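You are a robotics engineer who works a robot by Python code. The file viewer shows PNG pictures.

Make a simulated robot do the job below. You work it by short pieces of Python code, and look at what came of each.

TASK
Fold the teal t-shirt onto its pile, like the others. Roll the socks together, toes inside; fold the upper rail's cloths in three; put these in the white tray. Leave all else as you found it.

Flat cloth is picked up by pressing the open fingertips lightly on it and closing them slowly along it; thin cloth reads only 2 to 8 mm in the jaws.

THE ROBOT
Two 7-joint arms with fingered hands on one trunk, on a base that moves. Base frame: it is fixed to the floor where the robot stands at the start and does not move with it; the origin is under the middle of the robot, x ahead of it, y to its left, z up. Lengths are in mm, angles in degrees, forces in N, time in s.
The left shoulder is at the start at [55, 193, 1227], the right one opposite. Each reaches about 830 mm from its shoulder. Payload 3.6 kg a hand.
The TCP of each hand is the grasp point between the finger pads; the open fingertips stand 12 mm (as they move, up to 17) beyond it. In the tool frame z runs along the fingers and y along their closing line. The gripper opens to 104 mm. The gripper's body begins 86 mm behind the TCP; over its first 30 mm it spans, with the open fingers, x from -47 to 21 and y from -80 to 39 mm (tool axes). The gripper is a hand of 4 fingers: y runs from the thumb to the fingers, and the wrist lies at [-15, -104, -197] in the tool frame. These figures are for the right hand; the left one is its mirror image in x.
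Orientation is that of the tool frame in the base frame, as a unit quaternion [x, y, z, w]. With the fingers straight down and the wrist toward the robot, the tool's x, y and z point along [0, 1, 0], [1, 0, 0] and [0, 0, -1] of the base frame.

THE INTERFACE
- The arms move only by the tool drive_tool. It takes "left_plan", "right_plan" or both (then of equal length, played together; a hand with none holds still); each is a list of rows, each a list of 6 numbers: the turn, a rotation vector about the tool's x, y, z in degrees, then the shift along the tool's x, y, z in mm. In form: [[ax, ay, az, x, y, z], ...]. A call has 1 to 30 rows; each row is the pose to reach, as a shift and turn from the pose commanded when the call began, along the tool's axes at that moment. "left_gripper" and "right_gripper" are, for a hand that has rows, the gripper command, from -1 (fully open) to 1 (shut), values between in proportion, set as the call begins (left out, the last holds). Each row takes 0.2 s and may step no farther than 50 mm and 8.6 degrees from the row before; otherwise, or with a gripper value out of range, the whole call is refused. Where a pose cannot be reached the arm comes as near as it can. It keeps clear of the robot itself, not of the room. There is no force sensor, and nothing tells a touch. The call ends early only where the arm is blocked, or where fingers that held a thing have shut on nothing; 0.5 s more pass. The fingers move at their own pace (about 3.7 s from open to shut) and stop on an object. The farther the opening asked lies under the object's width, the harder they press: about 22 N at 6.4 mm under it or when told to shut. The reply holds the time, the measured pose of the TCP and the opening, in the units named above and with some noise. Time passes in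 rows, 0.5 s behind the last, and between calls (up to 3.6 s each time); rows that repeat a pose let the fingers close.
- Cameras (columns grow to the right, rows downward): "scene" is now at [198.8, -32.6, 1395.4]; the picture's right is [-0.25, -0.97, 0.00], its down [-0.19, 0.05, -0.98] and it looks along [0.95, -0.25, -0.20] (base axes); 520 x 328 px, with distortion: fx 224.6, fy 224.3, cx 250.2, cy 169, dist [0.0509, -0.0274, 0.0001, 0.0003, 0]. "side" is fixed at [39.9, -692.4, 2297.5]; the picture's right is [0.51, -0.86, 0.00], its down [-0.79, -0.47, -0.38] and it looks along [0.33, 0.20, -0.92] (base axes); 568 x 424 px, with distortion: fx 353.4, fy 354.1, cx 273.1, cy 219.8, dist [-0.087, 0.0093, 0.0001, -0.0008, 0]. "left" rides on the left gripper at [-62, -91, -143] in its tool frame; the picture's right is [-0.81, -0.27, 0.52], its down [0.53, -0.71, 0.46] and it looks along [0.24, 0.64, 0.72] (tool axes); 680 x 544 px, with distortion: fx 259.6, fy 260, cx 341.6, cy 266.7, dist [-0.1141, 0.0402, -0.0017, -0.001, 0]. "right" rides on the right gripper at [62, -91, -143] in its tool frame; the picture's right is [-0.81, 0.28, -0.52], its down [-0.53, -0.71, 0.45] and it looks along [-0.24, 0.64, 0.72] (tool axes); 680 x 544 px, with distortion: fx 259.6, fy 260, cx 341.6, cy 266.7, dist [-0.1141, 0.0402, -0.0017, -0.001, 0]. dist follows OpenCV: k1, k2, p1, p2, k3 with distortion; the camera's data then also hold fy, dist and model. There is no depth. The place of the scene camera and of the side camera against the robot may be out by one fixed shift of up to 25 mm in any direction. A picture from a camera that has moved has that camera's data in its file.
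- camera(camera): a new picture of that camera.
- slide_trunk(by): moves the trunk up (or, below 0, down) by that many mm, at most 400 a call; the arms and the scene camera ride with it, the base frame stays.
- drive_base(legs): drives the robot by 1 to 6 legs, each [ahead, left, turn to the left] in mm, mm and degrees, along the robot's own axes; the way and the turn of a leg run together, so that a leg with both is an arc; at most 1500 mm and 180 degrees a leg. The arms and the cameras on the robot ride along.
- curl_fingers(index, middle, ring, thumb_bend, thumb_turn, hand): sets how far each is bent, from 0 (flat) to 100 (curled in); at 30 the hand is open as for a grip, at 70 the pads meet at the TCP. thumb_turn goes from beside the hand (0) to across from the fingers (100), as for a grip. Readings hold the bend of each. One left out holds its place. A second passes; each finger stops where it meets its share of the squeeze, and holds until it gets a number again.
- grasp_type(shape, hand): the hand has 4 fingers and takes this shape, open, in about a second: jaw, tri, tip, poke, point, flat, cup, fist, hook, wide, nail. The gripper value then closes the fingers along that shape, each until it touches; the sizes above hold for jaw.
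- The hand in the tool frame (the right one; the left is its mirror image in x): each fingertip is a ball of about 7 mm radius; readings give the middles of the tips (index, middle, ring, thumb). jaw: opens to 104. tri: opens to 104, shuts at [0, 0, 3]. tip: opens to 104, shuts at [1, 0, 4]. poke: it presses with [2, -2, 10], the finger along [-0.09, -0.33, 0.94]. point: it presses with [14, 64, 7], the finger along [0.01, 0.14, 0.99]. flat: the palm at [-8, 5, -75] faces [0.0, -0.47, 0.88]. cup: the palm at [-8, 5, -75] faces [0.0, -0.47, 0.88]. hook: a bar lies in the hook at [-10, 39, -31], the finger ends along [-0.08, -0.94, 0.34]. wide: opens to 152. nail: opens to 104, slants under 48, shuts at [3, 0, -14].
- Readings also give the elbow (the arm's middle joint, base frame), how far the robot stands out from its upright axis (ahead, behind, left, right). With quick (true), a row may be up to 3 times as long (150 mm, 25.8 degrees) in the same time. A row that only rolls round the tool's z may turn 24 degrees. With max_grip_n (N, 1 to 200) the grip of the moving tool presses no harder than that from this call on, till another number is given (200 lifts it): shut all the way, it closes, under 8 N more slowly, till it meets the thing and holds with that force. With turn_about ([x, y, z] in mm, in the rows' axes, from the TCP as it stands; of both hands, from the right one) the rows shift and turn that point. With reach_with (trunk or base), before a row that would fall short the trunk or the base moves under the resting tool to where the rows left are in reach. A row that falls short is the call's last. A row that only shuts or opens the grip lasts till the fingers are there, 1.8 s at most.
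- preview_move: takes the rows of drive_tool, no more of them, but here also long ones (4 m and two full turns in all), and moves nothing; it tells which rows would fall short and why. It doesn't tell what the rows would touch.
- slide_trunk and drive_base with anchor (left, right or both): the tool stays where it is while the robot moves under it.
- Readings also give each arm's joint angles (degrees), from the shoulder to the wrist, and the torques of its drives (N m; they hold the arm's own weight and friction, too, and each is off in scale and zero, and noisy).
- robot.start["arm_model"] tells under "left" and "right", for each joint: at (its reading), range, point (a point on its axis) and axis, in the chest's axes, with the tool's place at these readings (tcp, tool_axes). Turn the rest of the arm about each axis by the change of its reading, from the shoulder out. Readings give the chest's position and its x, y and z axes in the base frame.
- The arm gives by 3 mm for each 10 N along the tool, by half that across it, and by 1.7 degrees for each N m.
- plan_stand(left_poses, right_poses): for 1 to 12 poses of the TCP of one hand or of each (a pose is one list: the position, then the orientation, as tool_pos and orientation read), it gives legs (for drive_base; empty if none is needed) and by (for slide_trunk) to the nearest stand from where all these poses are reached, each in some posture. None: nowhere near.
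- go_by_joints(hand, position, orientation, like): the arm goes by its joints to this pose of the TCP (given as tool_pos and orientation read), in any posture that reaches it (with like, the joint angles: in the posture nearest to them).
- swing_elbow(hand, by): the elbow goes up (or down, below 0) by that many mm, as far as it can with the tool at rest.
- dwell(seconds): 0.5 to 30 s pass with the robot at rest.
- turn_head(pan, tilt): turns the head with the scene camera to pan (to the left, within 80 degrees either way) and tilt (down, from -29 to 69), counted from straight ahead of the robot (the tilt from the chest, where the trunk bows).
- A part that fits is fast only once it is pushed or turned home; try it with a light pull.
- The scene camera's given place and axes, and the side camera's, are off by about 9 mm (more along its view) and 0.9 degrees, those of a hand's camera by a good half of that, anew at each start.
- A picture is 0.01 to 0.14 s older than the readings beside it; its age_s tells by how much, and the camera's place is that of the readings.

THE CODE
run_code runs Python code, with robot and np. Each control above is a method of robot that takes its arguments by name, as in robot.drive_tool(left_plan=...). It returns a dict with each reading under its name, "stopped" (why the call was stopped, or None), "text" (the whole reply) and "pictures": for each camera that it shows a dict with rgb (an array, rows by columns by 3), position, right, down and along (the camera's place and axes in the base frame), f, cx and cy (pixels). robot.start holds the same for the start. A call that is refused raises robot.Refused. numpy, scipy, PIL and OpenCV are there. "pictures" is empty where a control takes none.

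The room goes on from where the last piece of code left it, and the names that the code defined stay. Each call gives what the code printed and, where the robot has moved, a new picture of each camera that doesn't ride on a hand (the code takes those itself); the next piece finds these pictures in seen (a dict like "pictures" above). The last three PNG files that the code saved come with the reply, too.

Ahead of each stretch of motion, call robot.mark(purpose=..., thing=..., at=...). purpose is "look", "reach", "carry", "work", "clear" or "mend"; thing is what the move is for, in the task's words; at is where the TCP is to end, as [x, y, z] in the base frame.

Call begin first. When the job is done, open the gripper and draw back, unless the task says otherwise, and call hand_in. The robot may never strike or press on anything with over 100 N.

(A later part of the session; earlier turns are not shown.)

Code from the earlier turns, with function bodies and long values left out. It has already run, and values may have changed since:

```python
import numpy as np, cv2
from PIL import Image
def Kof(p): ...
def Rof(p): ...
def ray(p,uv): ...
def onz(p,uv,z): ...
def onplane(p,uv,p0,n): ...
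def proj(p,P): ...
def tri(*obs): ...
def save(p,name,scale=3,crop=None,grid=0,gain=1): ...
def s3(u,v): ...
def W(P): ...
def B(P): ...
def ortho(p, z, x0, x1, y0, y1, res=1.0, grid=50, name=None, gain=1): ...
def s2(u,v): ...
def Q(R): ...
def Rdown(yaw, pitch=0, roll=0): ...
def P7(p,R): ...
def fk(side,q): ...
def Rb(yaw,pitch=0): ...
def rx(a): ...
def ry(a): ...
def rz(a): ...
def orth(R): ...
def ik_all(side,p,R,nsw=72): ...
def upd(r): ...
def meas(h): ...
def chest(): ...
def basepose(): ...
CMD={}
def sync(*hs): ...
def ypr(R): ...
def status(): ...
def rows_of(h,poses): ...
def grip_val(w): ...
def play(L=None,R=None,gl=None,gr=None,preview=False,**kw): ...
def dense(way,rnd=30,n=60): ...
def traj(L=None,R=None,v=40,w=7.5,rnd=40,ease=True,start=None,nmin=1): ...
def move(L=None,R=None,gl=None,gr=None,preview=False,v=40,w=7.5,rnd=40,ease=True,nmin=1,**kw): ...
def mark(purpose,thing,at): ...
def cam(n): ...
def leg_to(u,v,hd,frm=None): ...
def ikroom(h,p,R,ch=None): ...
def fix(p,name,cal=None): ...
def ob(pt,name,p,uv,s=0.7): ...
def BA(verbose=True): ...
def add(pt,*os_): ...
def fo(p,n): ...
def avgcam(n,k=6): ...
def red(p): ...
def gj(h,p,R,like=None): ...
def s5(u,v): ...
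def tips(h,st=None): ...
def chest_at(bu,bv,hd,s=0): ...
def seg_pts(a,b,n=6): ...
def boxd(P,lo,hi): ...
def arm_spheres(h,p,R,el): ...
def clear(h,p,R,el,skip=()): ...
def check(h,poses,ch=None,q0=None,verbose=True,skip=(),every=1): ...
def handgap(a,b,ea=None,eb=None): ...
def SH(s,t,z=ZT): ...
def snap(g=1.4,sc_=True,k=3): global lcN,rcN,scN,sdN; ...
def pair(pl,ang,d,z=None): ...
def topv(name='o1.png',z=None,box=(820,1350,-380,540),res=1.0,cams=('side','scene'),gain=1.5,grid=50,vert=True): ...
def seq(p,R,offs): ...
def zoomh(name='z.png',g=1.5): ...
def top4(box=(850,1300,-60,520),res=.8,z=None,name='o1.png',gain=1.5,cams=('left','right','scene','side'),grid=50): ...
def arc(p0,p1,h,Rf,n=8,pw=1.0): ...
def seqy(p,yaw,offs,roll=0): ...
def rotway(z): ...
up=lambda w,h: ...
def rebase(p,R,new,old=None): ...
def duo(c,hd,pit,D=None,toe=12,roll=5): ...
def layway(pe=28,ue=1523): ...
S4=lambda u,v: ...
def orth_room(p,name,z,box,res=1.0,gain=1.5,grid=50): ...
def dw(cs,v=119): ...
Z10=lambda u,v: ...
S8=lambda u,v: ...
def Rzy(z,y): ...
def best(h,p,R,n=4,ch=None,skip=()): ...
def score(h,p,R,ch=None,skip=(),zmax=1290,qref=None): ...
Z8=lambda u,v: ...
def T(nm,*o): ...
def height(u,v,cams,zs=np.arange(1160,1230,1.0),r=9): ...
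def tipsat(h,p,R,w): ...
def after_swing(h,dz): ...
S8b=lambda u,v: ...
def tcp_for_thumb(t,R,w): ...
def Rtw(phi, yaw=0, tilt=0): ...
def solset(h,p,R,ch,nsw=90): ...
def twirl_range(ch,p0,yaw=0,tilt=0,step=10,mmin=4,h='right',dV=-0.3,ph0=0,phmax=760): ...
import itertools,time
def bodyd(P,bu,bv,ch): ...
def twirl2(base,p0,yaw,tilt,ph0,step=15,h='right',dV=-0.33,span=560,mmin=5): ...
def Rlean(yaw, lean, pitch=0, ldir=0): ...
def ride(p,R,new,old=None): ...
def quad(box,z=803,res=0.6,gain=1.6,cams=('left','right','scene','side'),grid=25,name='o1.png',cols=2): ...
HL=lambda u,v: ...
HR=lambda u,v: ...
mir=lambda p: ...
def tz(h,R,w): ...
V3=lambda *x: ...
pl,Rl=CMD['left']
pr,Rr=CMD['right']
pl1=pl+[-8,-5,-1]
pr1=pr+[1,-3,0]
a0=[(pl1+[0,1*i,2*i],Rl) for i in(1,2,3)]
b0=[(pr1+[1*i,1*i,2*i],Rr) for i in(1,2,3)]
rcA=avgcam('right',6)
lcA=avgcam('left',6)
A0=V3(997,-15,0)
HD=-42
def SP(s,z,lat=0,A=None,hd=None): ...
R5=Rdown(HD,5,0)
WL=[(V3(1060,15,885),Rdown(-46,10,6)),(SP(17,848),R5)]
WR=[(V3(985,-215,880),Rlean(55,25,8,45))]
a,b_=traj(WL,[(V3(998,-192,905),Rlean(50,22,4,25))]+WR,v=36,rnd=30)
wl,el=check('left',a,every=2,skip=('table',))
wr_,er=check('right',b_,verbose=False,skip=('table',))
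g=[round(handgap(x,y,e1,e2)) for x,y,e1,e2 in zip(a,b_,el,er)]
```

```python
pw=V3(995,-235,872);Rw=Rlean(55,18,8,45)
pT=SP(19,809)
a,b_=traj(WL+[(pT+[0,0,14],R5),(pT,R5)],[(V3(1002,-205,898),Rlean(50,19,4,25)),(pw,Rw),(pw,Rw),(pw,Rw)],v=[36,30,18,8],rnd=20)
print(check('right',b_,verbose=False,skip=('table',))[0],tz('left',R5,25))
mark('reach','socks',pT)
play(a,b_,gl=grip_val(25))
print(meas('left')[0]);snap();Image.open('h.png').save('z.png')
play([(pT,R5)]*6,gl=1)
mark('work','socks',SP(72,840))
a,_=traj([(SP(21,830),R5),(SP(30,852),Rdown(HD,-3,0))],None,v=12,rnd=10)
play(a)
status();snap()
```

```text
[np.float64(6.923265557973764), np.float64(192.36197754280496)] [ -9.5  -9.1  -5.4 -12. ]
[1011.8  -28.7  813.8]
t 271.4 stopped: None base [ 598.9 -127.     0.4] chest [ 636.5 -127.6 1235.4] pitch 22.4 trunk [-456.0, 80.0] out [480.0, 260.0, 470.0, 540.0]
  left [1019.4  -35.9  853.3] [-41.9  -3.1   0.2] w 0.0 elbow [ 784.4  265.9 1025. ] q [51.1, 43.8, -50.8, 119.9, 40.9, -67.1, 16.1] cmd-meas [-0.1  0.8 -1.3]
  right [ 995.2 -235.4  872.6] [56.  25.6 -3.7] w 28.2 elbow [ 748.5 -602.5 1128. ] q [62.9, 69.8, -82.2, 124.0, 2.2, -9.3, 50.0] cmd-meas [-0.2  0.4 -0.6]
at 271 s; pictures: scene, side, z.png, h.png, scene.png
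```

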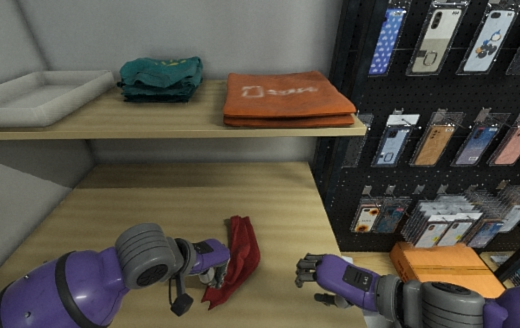

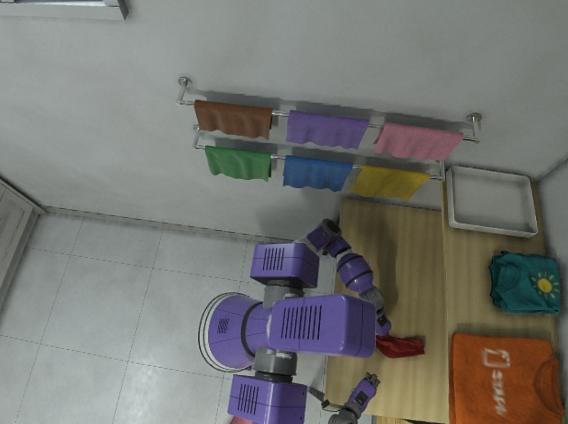

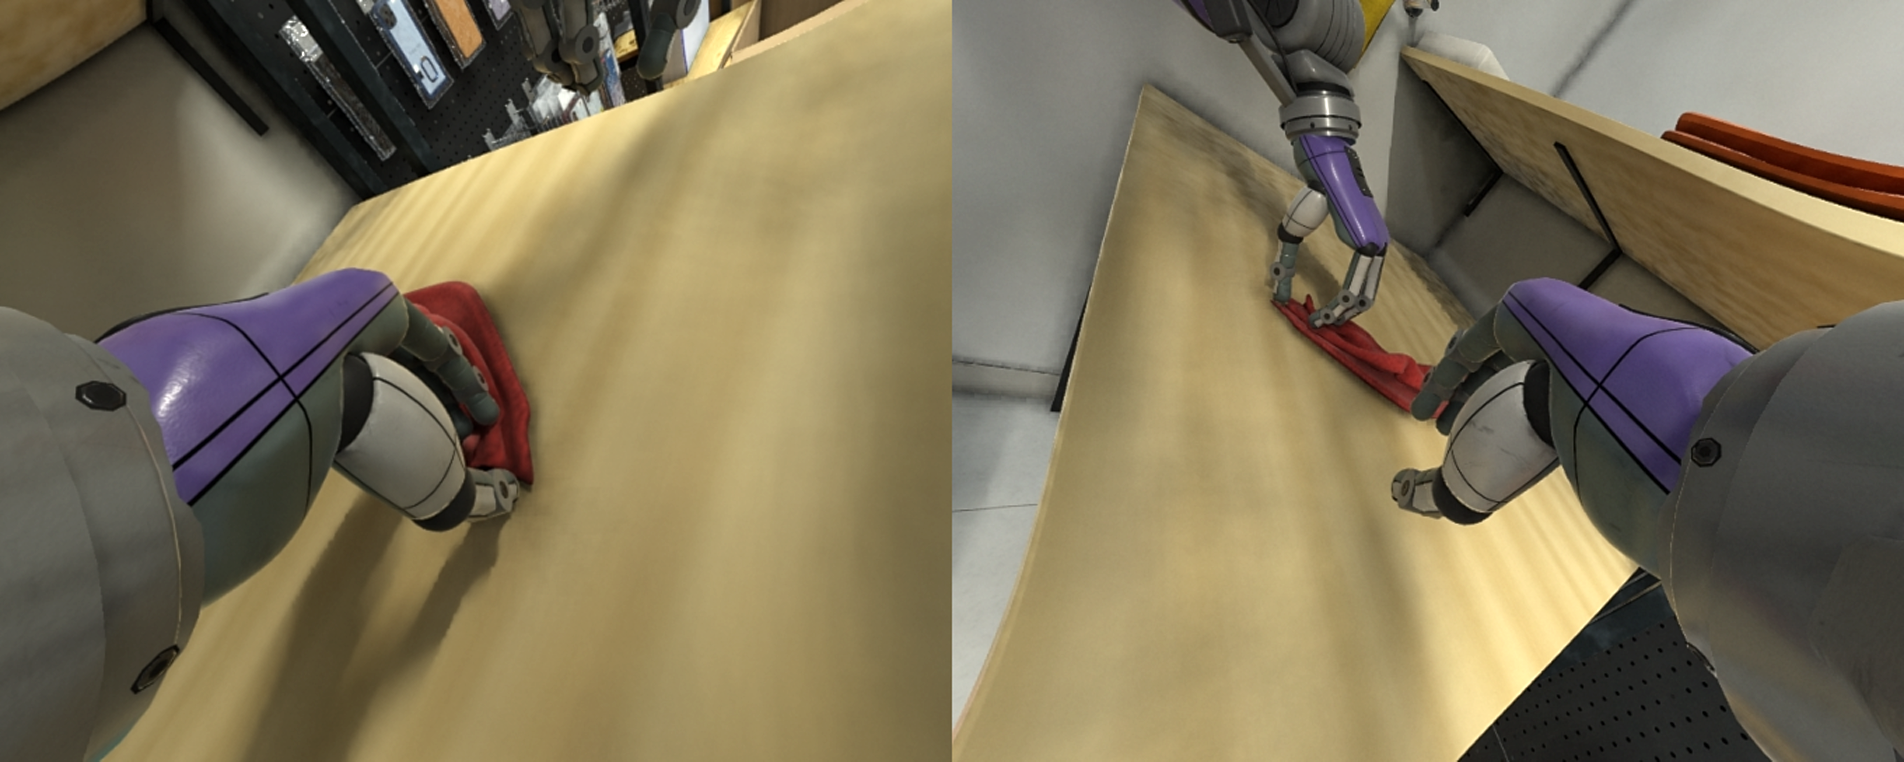

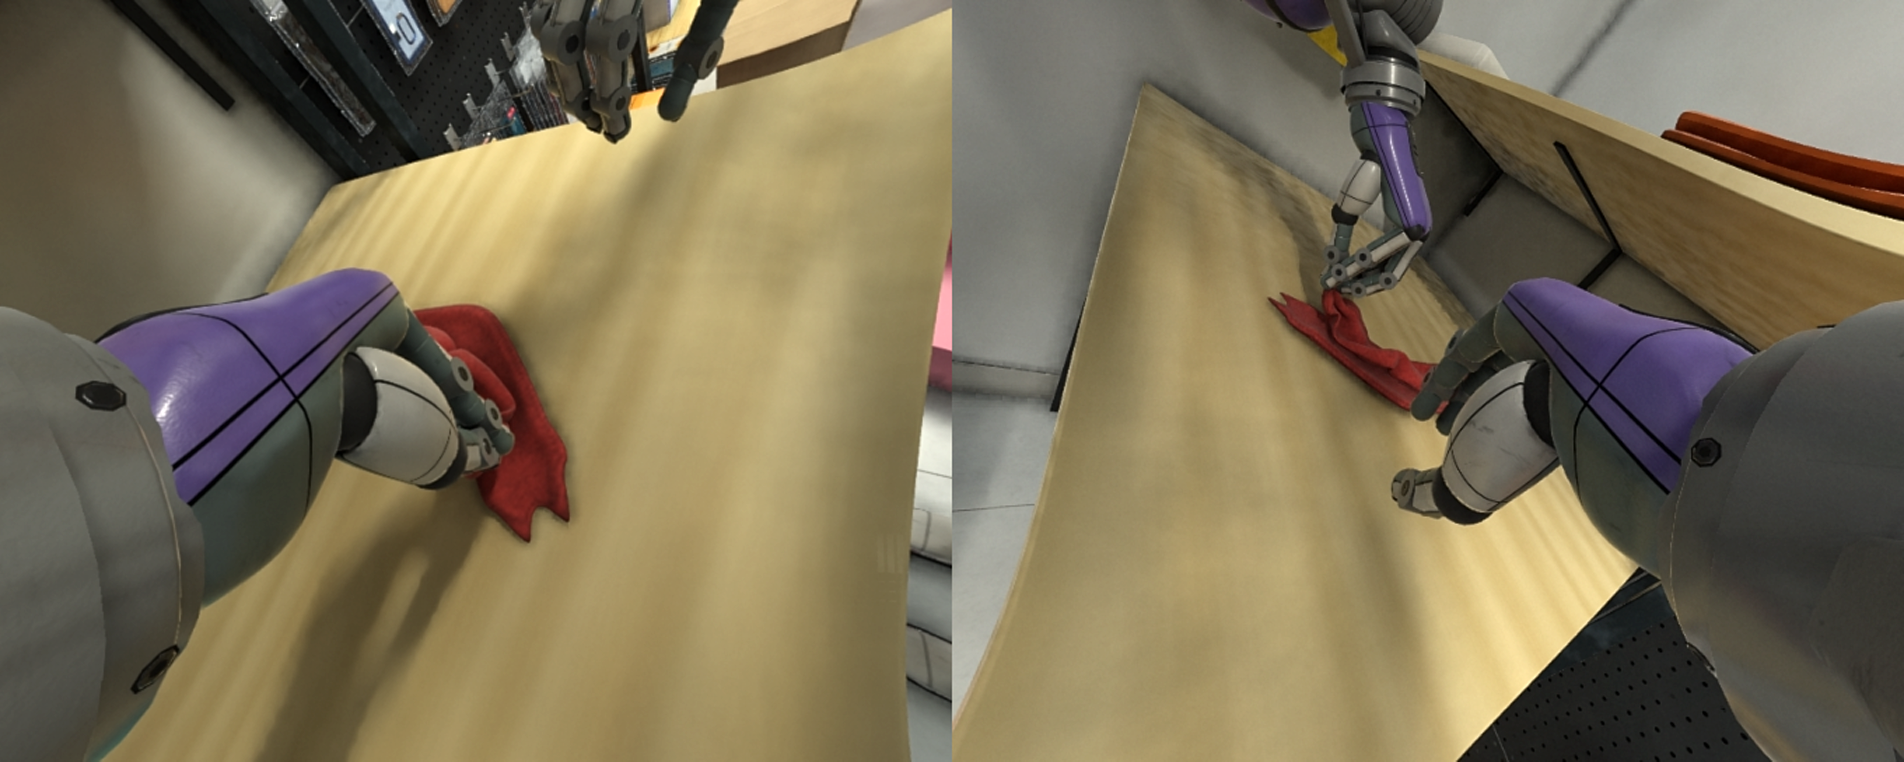

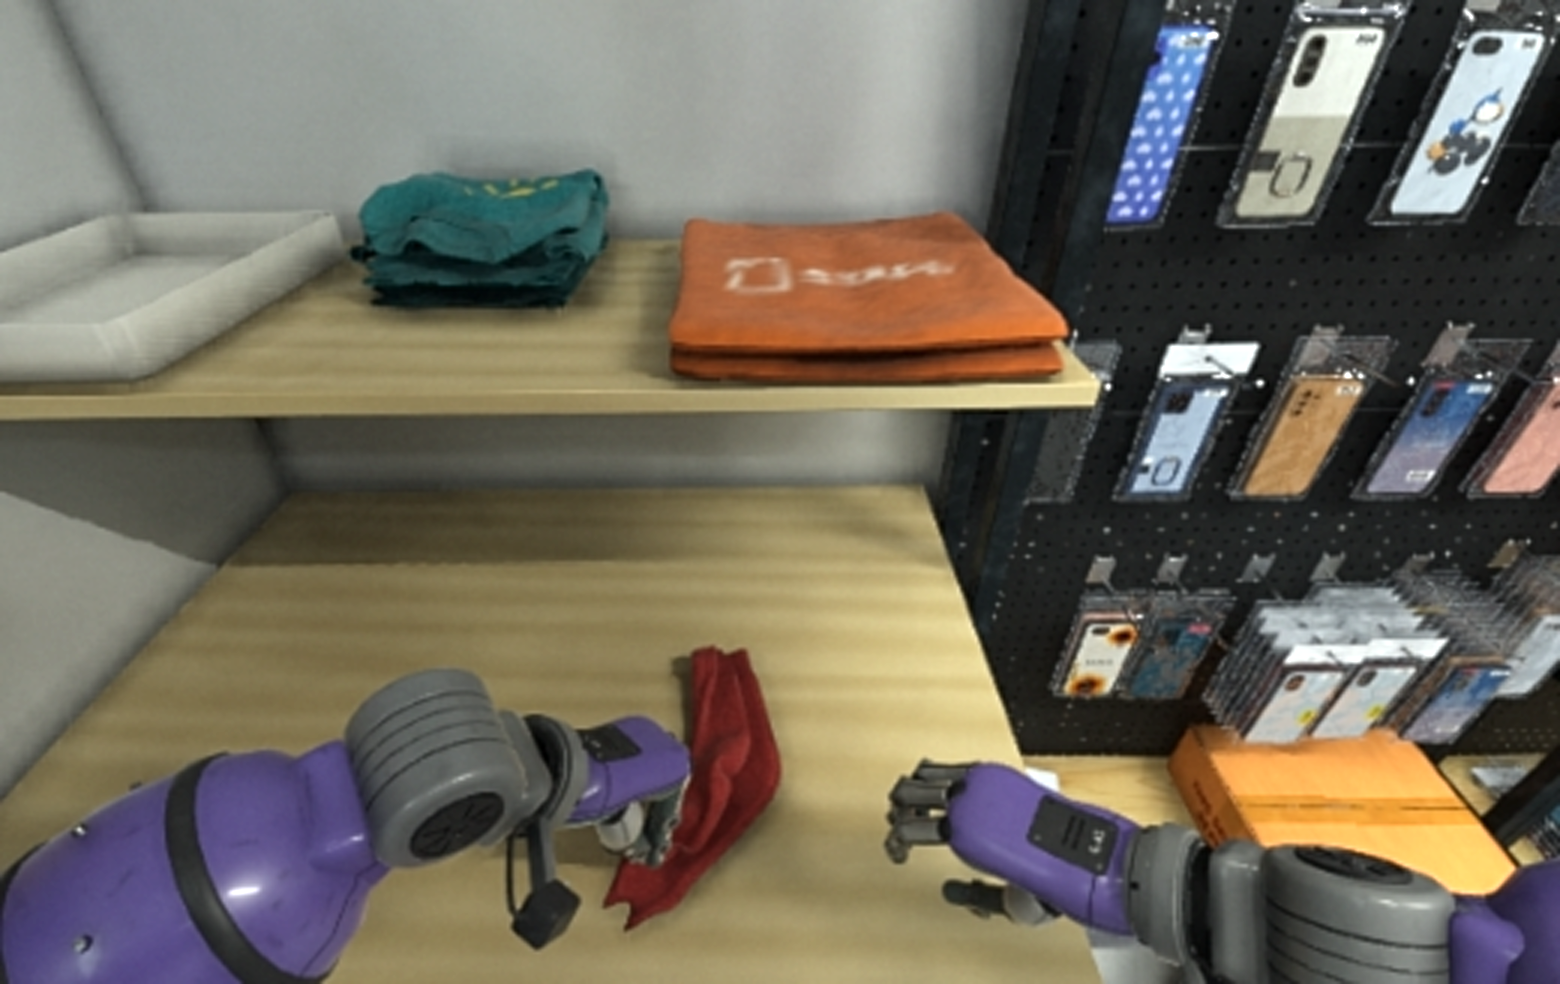

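```python
Rp=lambda pit,hd=None:Rdown(HD if hd is None else hd,pit,0)
a,_=traj([(SP(42,870,2),Rp(-22)),(SP(68,864,2),Rp(-33)),(SP(86,838,2),Rp(-38))],None,v=12,rnd=15)
wl,el=check('left',a,verbose=False,skip=('table',));print(len(a),wl,min(handgap(x,CMD['right']) for x in a))
play(a)
status();snap()
save(rcN,'r.png',scale=6,crop=(210,150,370,310),gain=2.2)
```

```text
9 [np.float64(15.43450211278656), np.float64(53.10786886189531)] 95.81610910958943
t 273.7 stopped: None base [ 598.9 -127.     0.4] chest [ 636.3 -127.5 1235.4] pitch 22.4 trunk [-456.0, 80.0] out [550.0, 260.0, 330.0, 540.0]
  left [1062.   -71.7  838.9] [-41.6 -37.9   0.3] w 0.0 elbow [ 902.9  124.2 1047. ] q [74.0, 15.3, -61.8, 78.6, 50.5, -96.9, 9.6] cmd-meas [ 0.2  0.6 -0.9]
  right [ 995.1 -235.3  872.6] [56.  25.6 -3.7] w 28.2 elbow [ 748.5 -602.5 1128. ] q [62.8, 69.8, -82.2, 124.0, 2.2, -9.3, 50.0] cmd-meas [-0.1  0.3 -0.6]
at 274 s; pictures: scene, side, h.png, scene.png, r.png
```

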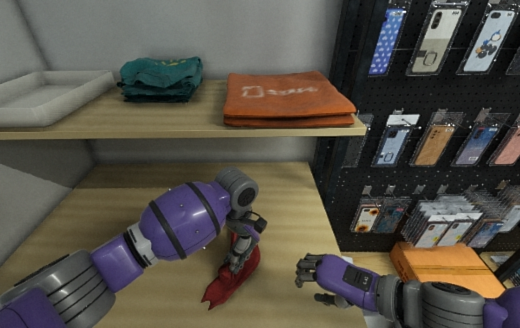

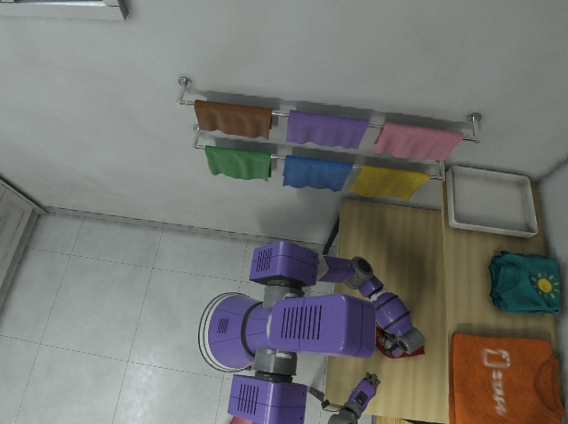

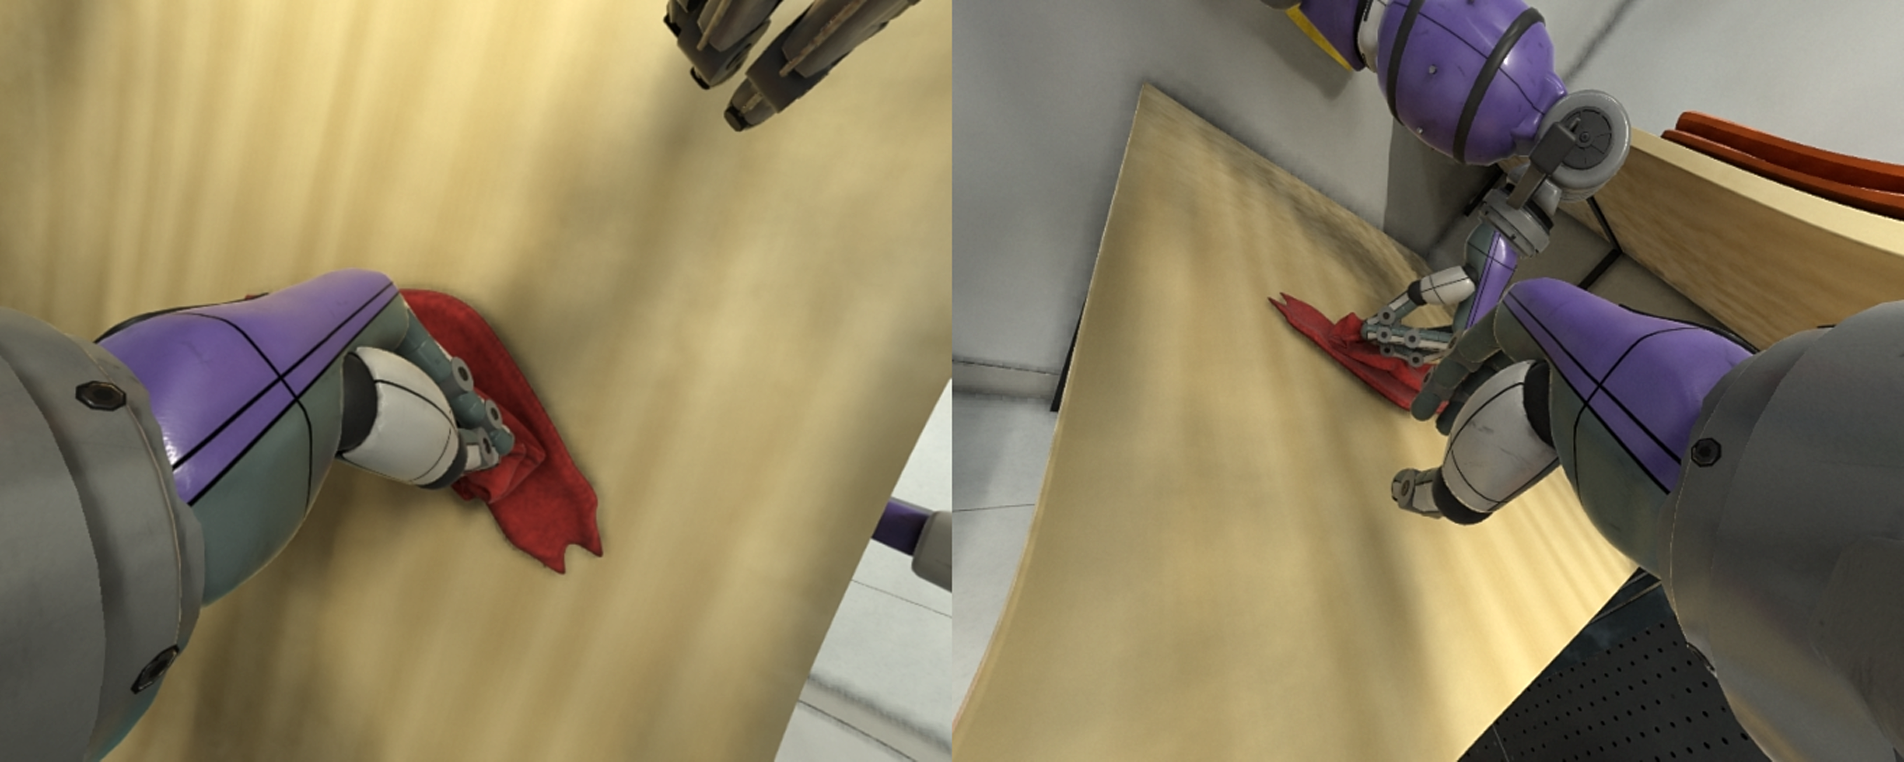

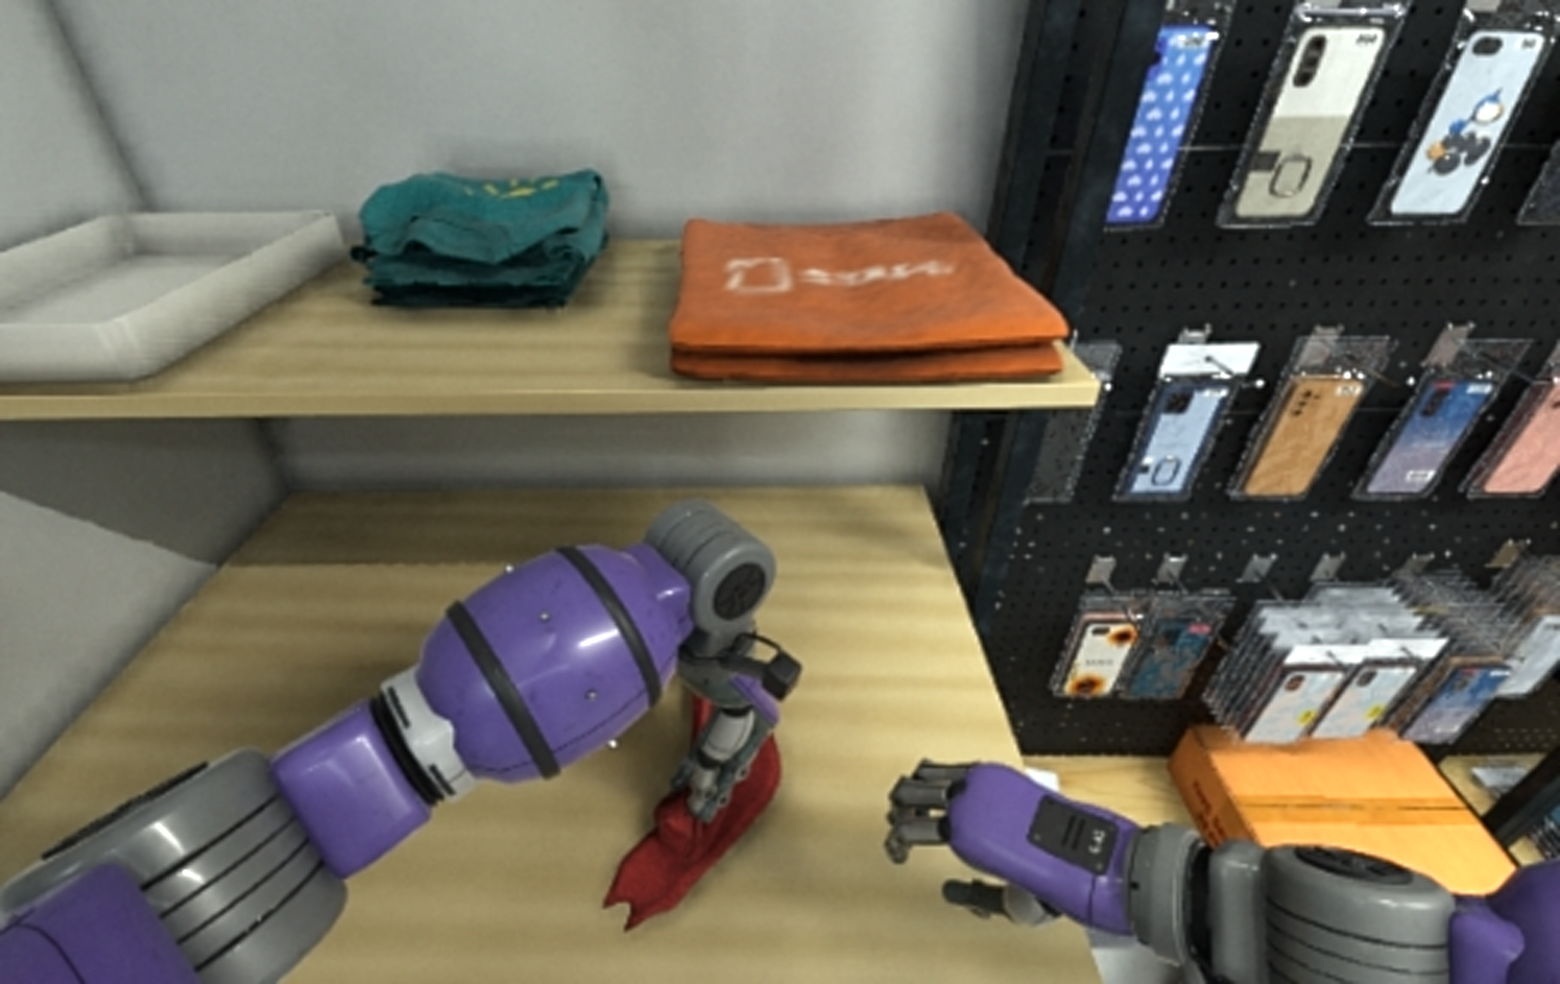

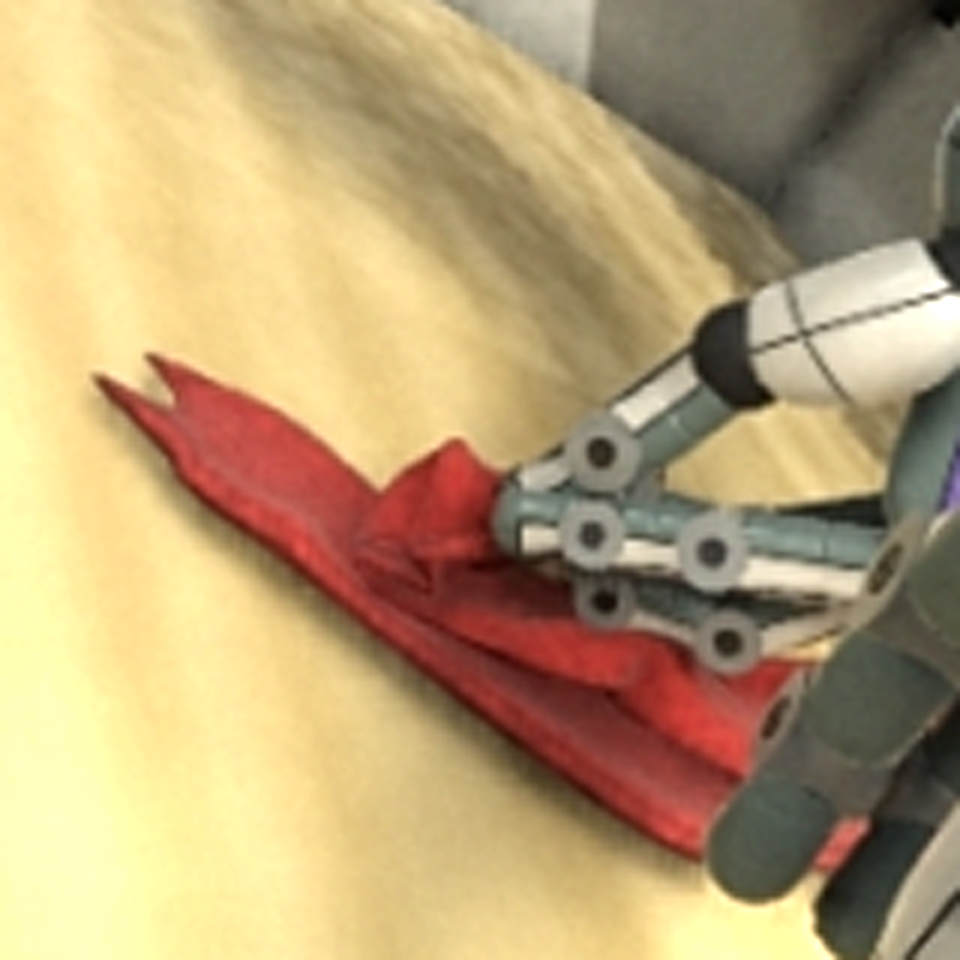

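```python
a0=[(SP(87,840,2),Rp(-34)),(SP(88,843,2),Rp(-28)),(SP(89,847,2),Rp(-22))]
a,_=traj([(SP(84,872,2),Rp(-12)),(SP(35,866),Rp(0)),(SP(14,838),Rp(1.5))],None,v=[14,26,20],rnd=15,start={'left':a0[-1]})
mark('reach','socks',SP(14,809))
play(a0+a,gl=grip_val(25))
status();snap()
save(rcN,'r.png',scale=6,crop=(210,150,370,310),gain=2.2)
quad((950,1150,-150,50),res=0.35,grid=25,z=803,cams=('left','right','scene'),cols=3)
```

```text
t 276.3 stopped: None base [ 598.9 -127.     0.4] chest [ 636.4 -127.7 1235.3] pitch 22.4 trunk [-456.0, 80.0] out [470.0, 260.0, 490.0, 540.0]
  left [1007.2  -25.4  838.7] [-41.9   1.5   0.1] w 23.6 elbow [ 755.3  284.6 1029. ] q [45.0, 48.6, -50.1, 122.0, 37.6, -57.5, 16.4] cmd-meas [ 0.2  1.  -0.7]
  right [ 995.2 -235.5  872.5] [56.  25.6 -3.7] w 28.2 elbow [ 748.5 -602.5 1128. ] q [62.8, 69.8, -82.2, 124.0, 2.2, -9.3, 50.1] cmd-meas [-0.2  0.5 -0.5]
at 276 s; pictures: scene, side, scene.png, r.png, o1.png
```

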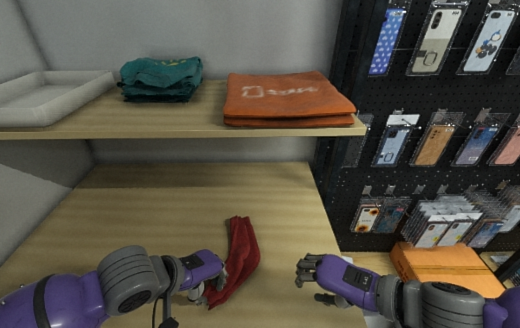

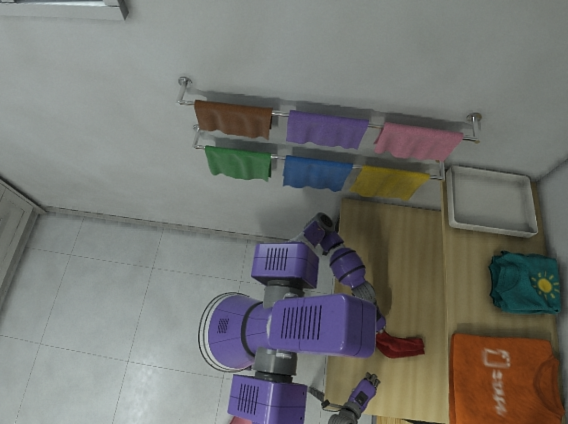

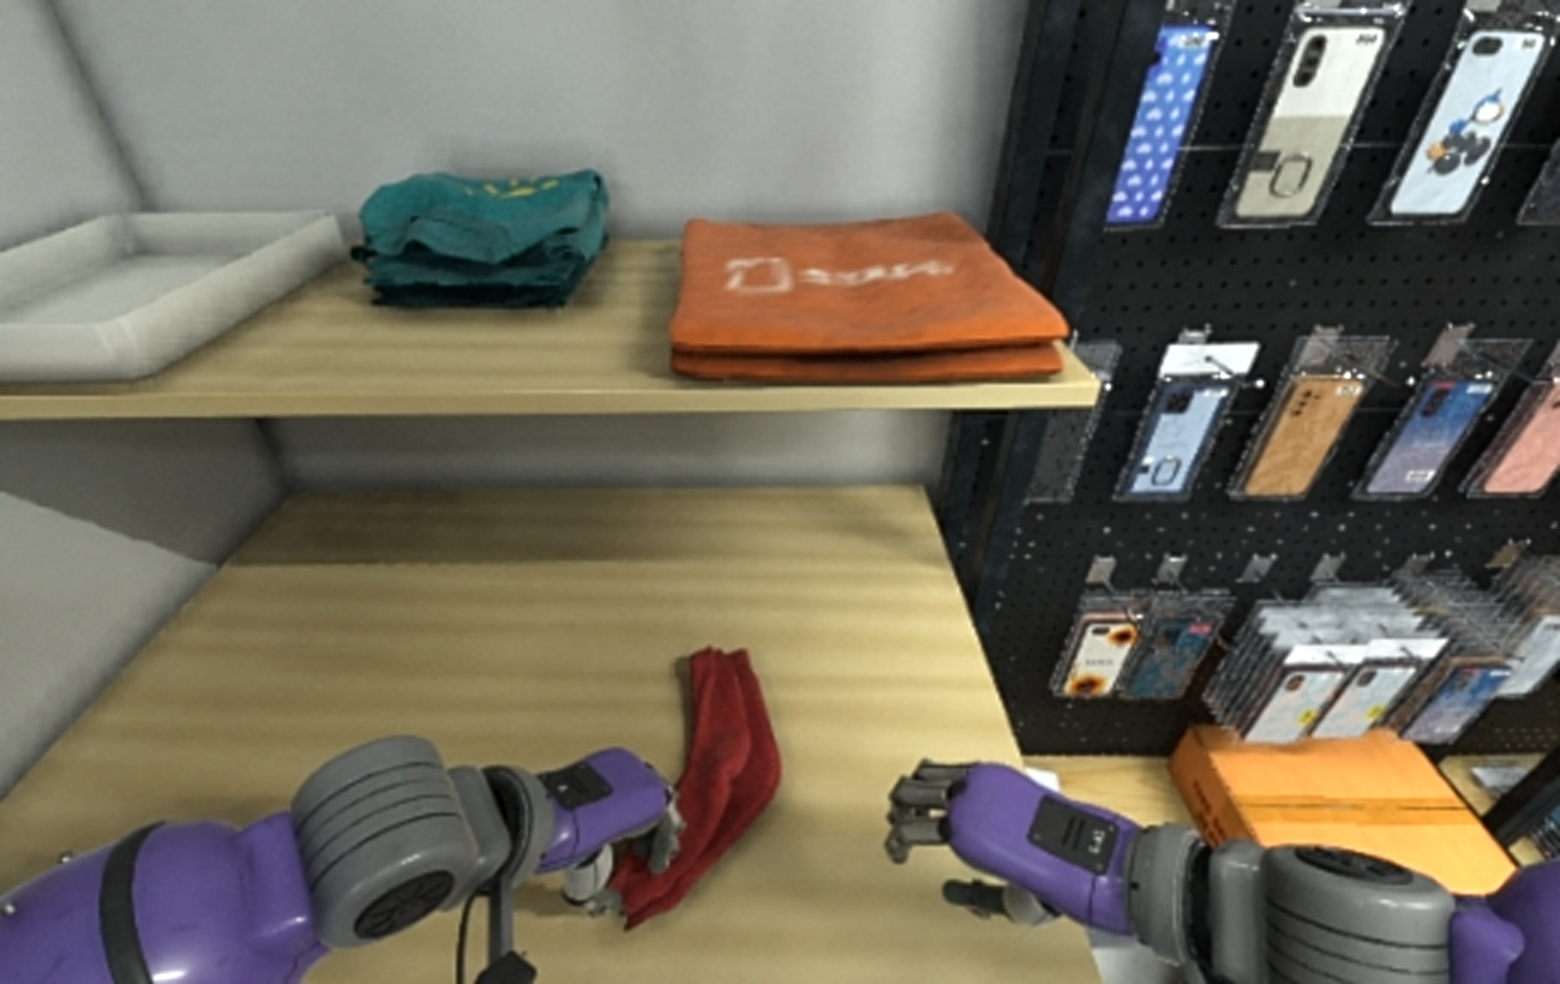

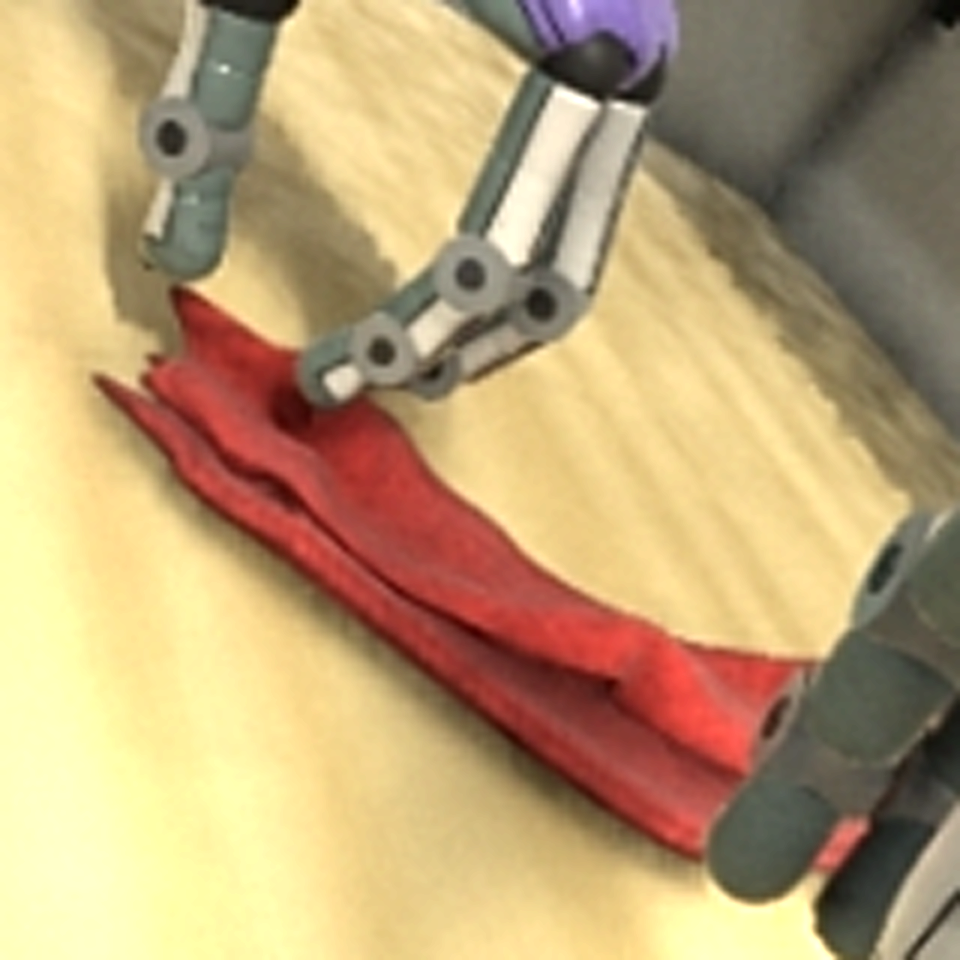

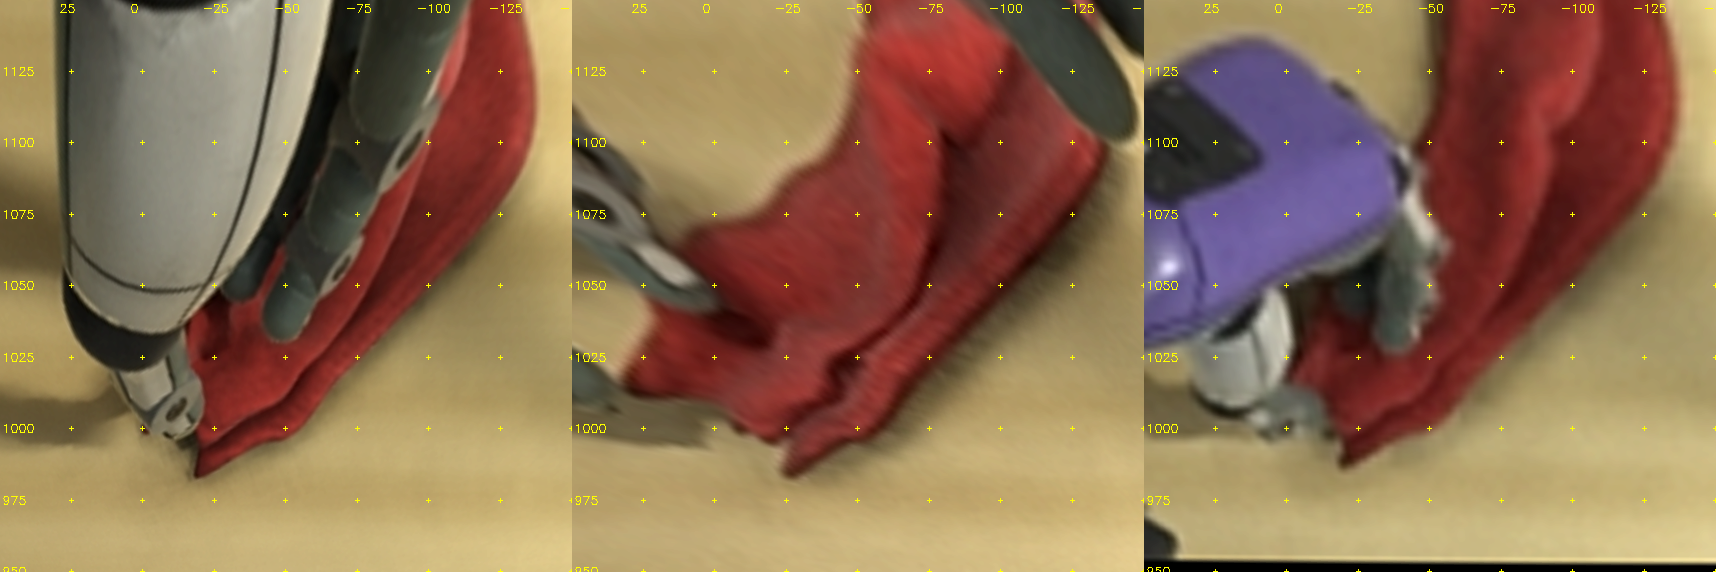

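```python
def twpose(f,V0,f0=0,y0=10,y1=38):
    w=f-f0
    yaw=np.interp(w,[0,260,440,900],[y0,y0,y1,y1])
    p=V3(np.interp(w,[0,300,480],[848,848,842]),V0-25-np.interp(w,[0,330,480,700],[0,95,110,110]),np.interp(w,[0,30,120,480],[799,810,824,832]))
    return p,Rtw(f,yaw,0)
def twirl3(base,V0,f0,step=15,span=700,mmin=4,lim=2.2,**kw):
    ch=chest_at(*base);S=[]
    for f in np.arange(f0,f0+span,step):
        p,R=twpose(f,V0,f0,**kw);s=solset('right',p,R,ch,90)
        if len(s):
            wr=p+R@[-15,-104,-197];el=s[:,7:10]
            s=s[(s[:,10]>mmin)&(bodyd(el,base[0],base[1],ch)>190)&(bodyd(el*.45+wr*.55,base[0],base[1],ch)>195)&(bodyd(wr[None],base[0],base[1],ch)>190)]
        if not len(s): break
        S.append(s)
    if not S: return []
    out=[]
    for j in range(0,len(S[0]),2):
        q=S[0][j];path=[q];mx=0
        for s in S[1:]:
            c=((s[:,:7]-q[:7])**2).sum(1)+3*np.maximum(0,15-s[:,10])**2;k=c.argmin();dq=np.abs(s[k,:7]-q[:7]).max()
            if dq>lim*step: break
            q=s[k];path.append(q);mx=max(mx,dq)
        out.append(((len(path)-1)*step,np.array(path),mx))
    return sorted(out,key=lambda x:-x[0])
t0=time.time();res=[]
for bu,V0,bv,hd,tr,f0 in itertools.product((300,380,460,540),(-50,30,110),(-160,-50,60),(-30,0,25,50),(60,-60,-180),(0,-180)):
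    base=(bu,bv,hd,tr);o=twirl3(base,V0,f0)
    if o and o[0][0]>=400: res.append((o[0][0],sum(x[0]>=o[0][0]-30 for x in o),base,V0,f0,o[0][1],o[0][2]))
res.sort(key=lambda x:(-x[0],-x[1]))
for r in res[:40]: print(r[:5],round(r[6]),'q5',r[5][[0,len(r[5])//2,-1],4].round(),'q6',r[5][[0,len(r[5])//2,-1],5].round(),'q7',r[5][[0,len(r[5])//2,-1],6].round(),'m',r[5][:-3,10].min().round())
print(len(res),time.time()-t0)
```

```text
(495, 7, (300, -50, 50, 60), 30, 0) 32 q5 [-32.  70. 155.] q6 [ -62.   77. -108.] q7 [-85.  27. 166.] m 7.0
(495, 7, (380, -50, 25, 60), -50, 0) 30 q5 [-37.  66. 157.] q6 [ -60.   75. -104.] q7 [-88.  29. 168.] m 6.0
(495, 5, (380, 60, 50, 60), 110, 0) 25 q5 [-45.  74. 157.] q6 [ -60.   85. -102.] q7 [-89.  28. 168.] m 10.0
(495, 4, (380, -160, 50, 60), -50, 0) 25 q5 [-46.  82. 157.] q6 [-63.  94. -92.] q7 [-95.  23. 166.] m 5.0
(495, 2, (380, -50, 50, 60), 110, 0) 33 q5 [-48.  87. 158.] q6 [-63. 100. -85.] q7 [-98.  22. 163.] m 10.0
(480, 8, (300, 60, 50, 60), 110, 0) 25 q5 [-33.  51. 152.] q6 [ -60.   77. -102.] q7 [-84.  28. 157.] m 4.0
(480, 8, (380, 60, 25, 60), 30, 0) 24 q5 [-37.  51. 151.] q6 [ -58.   77. -101.] q7 [-87.  28. 159.] m 6.0
(465, 10, (380, 60, 50, -60), -50, 0) 30 q5 [-46.  58. 155.] q6 [ -59.   60. -103.] q7 [-66.  29. 163.] m 6.0
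(465, 9, (380, 60, 25, -60), -50, 0) 31 q5 [-30.  62. 157.] q6 [-63.  60. -88.] q7 [-86.  15. 164.] m 4.0
(465, 7, (380, -50, 25, -60), -50, 0) 32 q5 [-28.  62. 156.] q6 [-79.  70. -68.] q7 [-98.   2. 161.] m 5.0
(465, 7, (460, 60, 25, 60), -50, 0) 25 q5 [-53.  44. 153.] q6 [ -45.   76. -102.] q7 [-87.  39. 144.] m 12.0
(465, 6, (380, 60, 50, 60), 30, 0) 21 q5 [-48.  55. 154.] q6 [-48.  80. -99.] q7 [-88.  32. 145.] m 13.0
(465, 5, (460, 60, 50, -60), -50, 0) 31 q5 [-61.  60. 158.] q6 [ -39.   75. -105.] q7 [-81.  31. 156.] m 4.0
(465, 4, (300, 60, 25, -60), -50, 0) 28 q5 [ -9.  84. 158.] q6 [-50.  73. -90.] q7 [-125.    7.  165.] m 5.0
(465, 4, (380, 60, 50, -60), 30, 0) 30 q5 [-29.  81. 157.] q6 [-45.  92. -87.] q7 [-123.    7.  161.] m 6.0
(465, 2, (460, 60, 25, -60), -50, 0) 31 q5 [-46.  49. 156.] q6 [-62.  62. -89.] q7 [-91.  25. 160.] m 5.0
(465, 1, (380, -50, 50, -60), -50, 0) 25 q5 [-26.  82. 157.] q6 [-45.  96. -81.] q7 [-138.    3.  160.] m 5.0
(465, 1, (460, 60, -30, -60), -50, 0) 32 q5 [-10.  92. 159.] q6 [-56.  83. -80.] q7 [-136.    1.  165.] m 4.0
(450, 9, (300, 60, 50, 60), 30, 0) 28 q5 [-36.  22. 152.] q6 [-52.  76. -93.] q7 [-77.  37. 136.] m 9.0
(450, 8, (380, 60, 25, 60), -50, 0) 28 q5 [-40.  34. 151.] q6 [-45.  78. -94.] q7 [-87.  33. 136.] m 11.0
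(450, 7, (380, 60, 50, 60), -50, 0) 26 q5 [-53.  29. 153.] q6 [ -38.   79. -109.] q7 [-77.  43. 128.] m 11.0
21 7.809383392333984
at 276 s; pictures: none, as the robot has not moved
```

```python
A0=V3(994,-14.5,0);HD=-40
F1=V3(852,20,0);H1=-78
def rigid(p,R,t):
    a=np.radians((H1-HD)*t);c0=SP(130,0);c1=SP(130,0,0,F1,H1);c=c0+(c1-c0)*t
    return rz(a)@(p-c0)+c,rz(a)@R
yawL=-47;th_=SP(36,0,11);RLd=Rdown(yawL,0.3,0);pLd=th_+57.5*V3(np.cos(np.radians(yawL)),np.sin(np.radians(yawL)),0)+[0,0,808.5]
RRd=Rlean(100,12,3);pRd=V3(1206,-91,812)
print(pLd,tipsat('left',pLd,RLd,100),tipsat('right',pRd,RRd,28),tz('right',RRd,28))
e=rigid(pLd,RLd,1);print(tipsat('left',*e,100),ypr(e[1]),rigid(pRd,RRd,1)[0])
a,b_=traj([(V3(1030,-40,850),Rdown(-44,1,0)),(pLd+[0,0,36],RLd),(pLd+[0,0,30],RLd)],[(V3(1110,-200,880),Rlean(80,16,5,20)),(pRd+[-8,-14,48],RRd),(pRd+[0,0,32],RRd)],v=26,rnd=25,nmin=13)
a2,b2=traj([(pLd,RLd)],[(pRd,RRd)],v=10,start={'left':a[-1],'right':b_[-1]})
ts=np.linspace(0,1,9)[1:]
a3,b3=traj([rigid(pLd,RLd,t) for t in ts],[rigid(pRd,RRd,t) for t in ts],v=20,rnd=0,start={'left':a2[-1],'right':b2[-1]})
A_,B_=a+a2+a3,b_+b2+b3
wl,el=check('left',A_,verbose=False,skip=('table',));wr_,er=check('right',B_,verbose=False,skip=('table',));g=[round(handgap(x,y,e1,e2)) for x,y,e1,e2 in zip(A_,B_,el,er)];print(len(a),len(a3),wl,wr_,g)
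```

```text
[1067.9  -71.3  808.5] [array([1102., -117.,  805.]), array([1115., -105.,  805.]), array([1127.,  -95.,  809.]), array([1028.,  -29.,  805.])] [array([1197.,  -71.,  807.]), array([1214.,  -68.,  811.]), array([1228.,  -65.,  818.]), array([1211., -112.,  809.])] [-12.   -8.1  -1.3 -10.5]
[array([ 874., -128.,  805.]), array([ 891., -126.,  805.]), array([ 907., -126.,  809.]), array([870., -12., 805.])] [-85.    0.3   0. ] [ 972.  -170.8  812. ]
13 14 [np.float64(16.702041859591645), np.float64(103.77527758683192)] [np.float64(3.3501694983745267), np.float64(11.843272504255154)] [151, 139, 129, 121, 113, 103, 88, 73, 60, 52, 50, 49, 51, 51, 51, 51, 51, 51, 51, 51, 51, 51, 51, 51, 51, 51, 51, 51, 51, 51, 51, 51]
at 276 s; pictures: none, as the robot has not moved
```

```python
RRd=Rlean(100,17,4);pRd=V3(1206,-91,812.5);print(tz('right',RRd,28))
a,b_=traj([(V3(1030,-40,850),Rdown(-44,1,0)),(pLd+[0,0,36],RLd),(pLd+[0,0,30],RLd)],[(V3(1110,-200,870),Rlean(80,16,5,20)),(pRd+[-8,-14,40],RRd),(pRd+[0,0,28],RRd)],v=26,rnd=25,nmin=13)
a2,b2=traj([(pLd,RLd)],[(pRd,RRd)],v=10,start={'left':a[-1],'right':b_[-1]})
a3,b3=traj([rigid(pLd,RLd,t) for t in ts],[rigid(pRd,RRd,t) for t in ts],v=20,rnd=0,start={'left':a2[-1],'right':b2[-1]})
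A_,B_=a+a2+a3,b_+b2+b3
wr_,er=check('right',B_,every=3,skip=('table',));print(wr_,min(handgap(x,y) for x,y in zip(A_,B_)))
```

```text
[-12.4  -7.1   0.9 -10.4]
r 0 [1006. -232.  872.] [59. 25. -5.] d 343 q [ 75.  68. -94. 122.  -0.  -8.  54.] el [ 770. -598. 1139.] m 22 clr 224 shelf 4
r 3 [1070. -212.  871.] [ 74.  18. -11.] d 403 q [ 109.   51. -126.  107.   48.    1.   13.] el [ 870. -548. 1200.] m 21 clr 155 shelf 0
r 6 [1128. -181.  866.] [ 86.  10. -15.] d 466 q [ 119.   31. -139.   90.   21.   13.   46.] el [ 934. -464. 1239.] m 8 clr 80 shelf 0
r 9 [1173. -132.  857.] [ 96.   4. -16.] d 526 q [ 114.   18. -133.   70.   -7.   25.   71.] el [ 960. -395. 1216.] m 14 clr 35 shelf 0
r 12 [1206.  -91.  840.] [101.   1. -17.] d 575 q [ 107.    5. -131.   46.  -11.   37.   72.] el [ 966. -325. 1178.] m 16 clr 29 shelf 8
r 15 [1206.  -91.  823.] [101.   1. -17.] d 581 q [ 104.    4. -131.   42.  -11.   38.   70.] el [ 963. -318. 1162.] m 16 clr 38 shelf 8
r 18 [1197.  -94.  812.] [ 99.   1. -17.] d 574 q [ 104.    6. -132.   47.  -10.   33.   71.] el [ 963. -328. 1163.] m 15 clr 48 shelf 8
r 21 [1144. -115.  812.] [ 90.   1. -17.] d 508 q [ 112.   15. -136.   77.  -17.   10.   85.] el [ 963. -381. 1203.] m 11 clr 84 shelf 8
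r 24 [1090. -134.  812.] [ 81.   1. -17.] d 445 q [ 115.   21. -140.   96.    6.  -10.   67.] el [ 956. -410. 1221.] m 7 clr 129 shelf 8
r 27 [1036. -152.  812.] [ 72.   1. -17.] d 388 q [ 107.   32. -129.  111.   15.  -29.   52.] el [ 930. -467. 1183.] m 18 clr 184 shelf 8
r 30 [ 981. -168.  812.] [ 64.   1. -17.] d 336 q [ 105.   35. -132.  123.    4.  -46.   65.] el [ 920. -480. 1173.] m 15 clr 222 shelf 7
[np.float64(4.211134072535572), np.float64(25.72831814186668)] 42.49993313996217
at 276 s; pictures: none, as the robot has not moved
```

```python
for dz in(-60,-100,-140):
    s=after_swing('right',dz);wr_,er=check('right',B_,q0=s[:7],verbose=False,skip=('table',));print(dz,s.round(),wr_,np.array(er)[::5].round().tolist())
play(a+a2,b_+b2,preview=True)
```

```text
-60 [  39.   66.  -55.  124.   46.  -14.    1.  717. -596. 1091.   20.] [np.float64(18.711784668764096), np.float64(25.72831814186668)] [[729.0, -592.0, 1089.0], [846.0, -524.0, 1083.0], [925.0, -391.0, 1083.0], [934.0, -332.0, 1082.0], [904.0, -399.0, 1053.0], [845.0, -474.0, 1030.0], [783.0, -513.0, 1015.0]]
-100 [  39.   66.  -55.  124.   46.  -14.    1.  717. -596. 1091.   20.] [np.float64(18.711784668764096), np.float64(25.72831814186668)] [[729.0, -592.0, 1089.0], [846.0, -524.0, 1083.0], [925.0, -391.0, 1083.0], [934.0, -332.0, 1082.0], [904.0, -399.0, 1053.0], [845.0, -474.0, 1030.0], [783.0, -513.0, 1015.0]]
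-140 [  39.   66.  -55.  124.   46.  -14.    1.  717. -596. 1091.   20.] [np.float64(18.711784668764096), np.float64(25.72831814186668)] [[729.0, -592.0, 1089.0], [846.0, -524.0, 1083.0], [925.0, -391.0, 1083.0], [934.0, -332.0, 1082.0], [904.0, -399.0, 1053.0], [845.0, -474.0, 1030.0], [783.0, -513.0, 1015.0]]
every row is in reach
left fingertips at the last pose, as now bent (base frame): [[332.0, -1029.0, 805.0], [347.0, -1036.0, 805.0], [363.0, -1043.0, 809.0], [354.0, -994.0, 806.0]]
right fingertips at the last pose, as now bent (base frame): [[396.0, -1133.0, 808.0], [405.0, -1146.0, 813.0], [414.0, -1159.0, 821.0], [363.0, -1161.0, 810.0]]
at 276 s; pictures: scene, side
```

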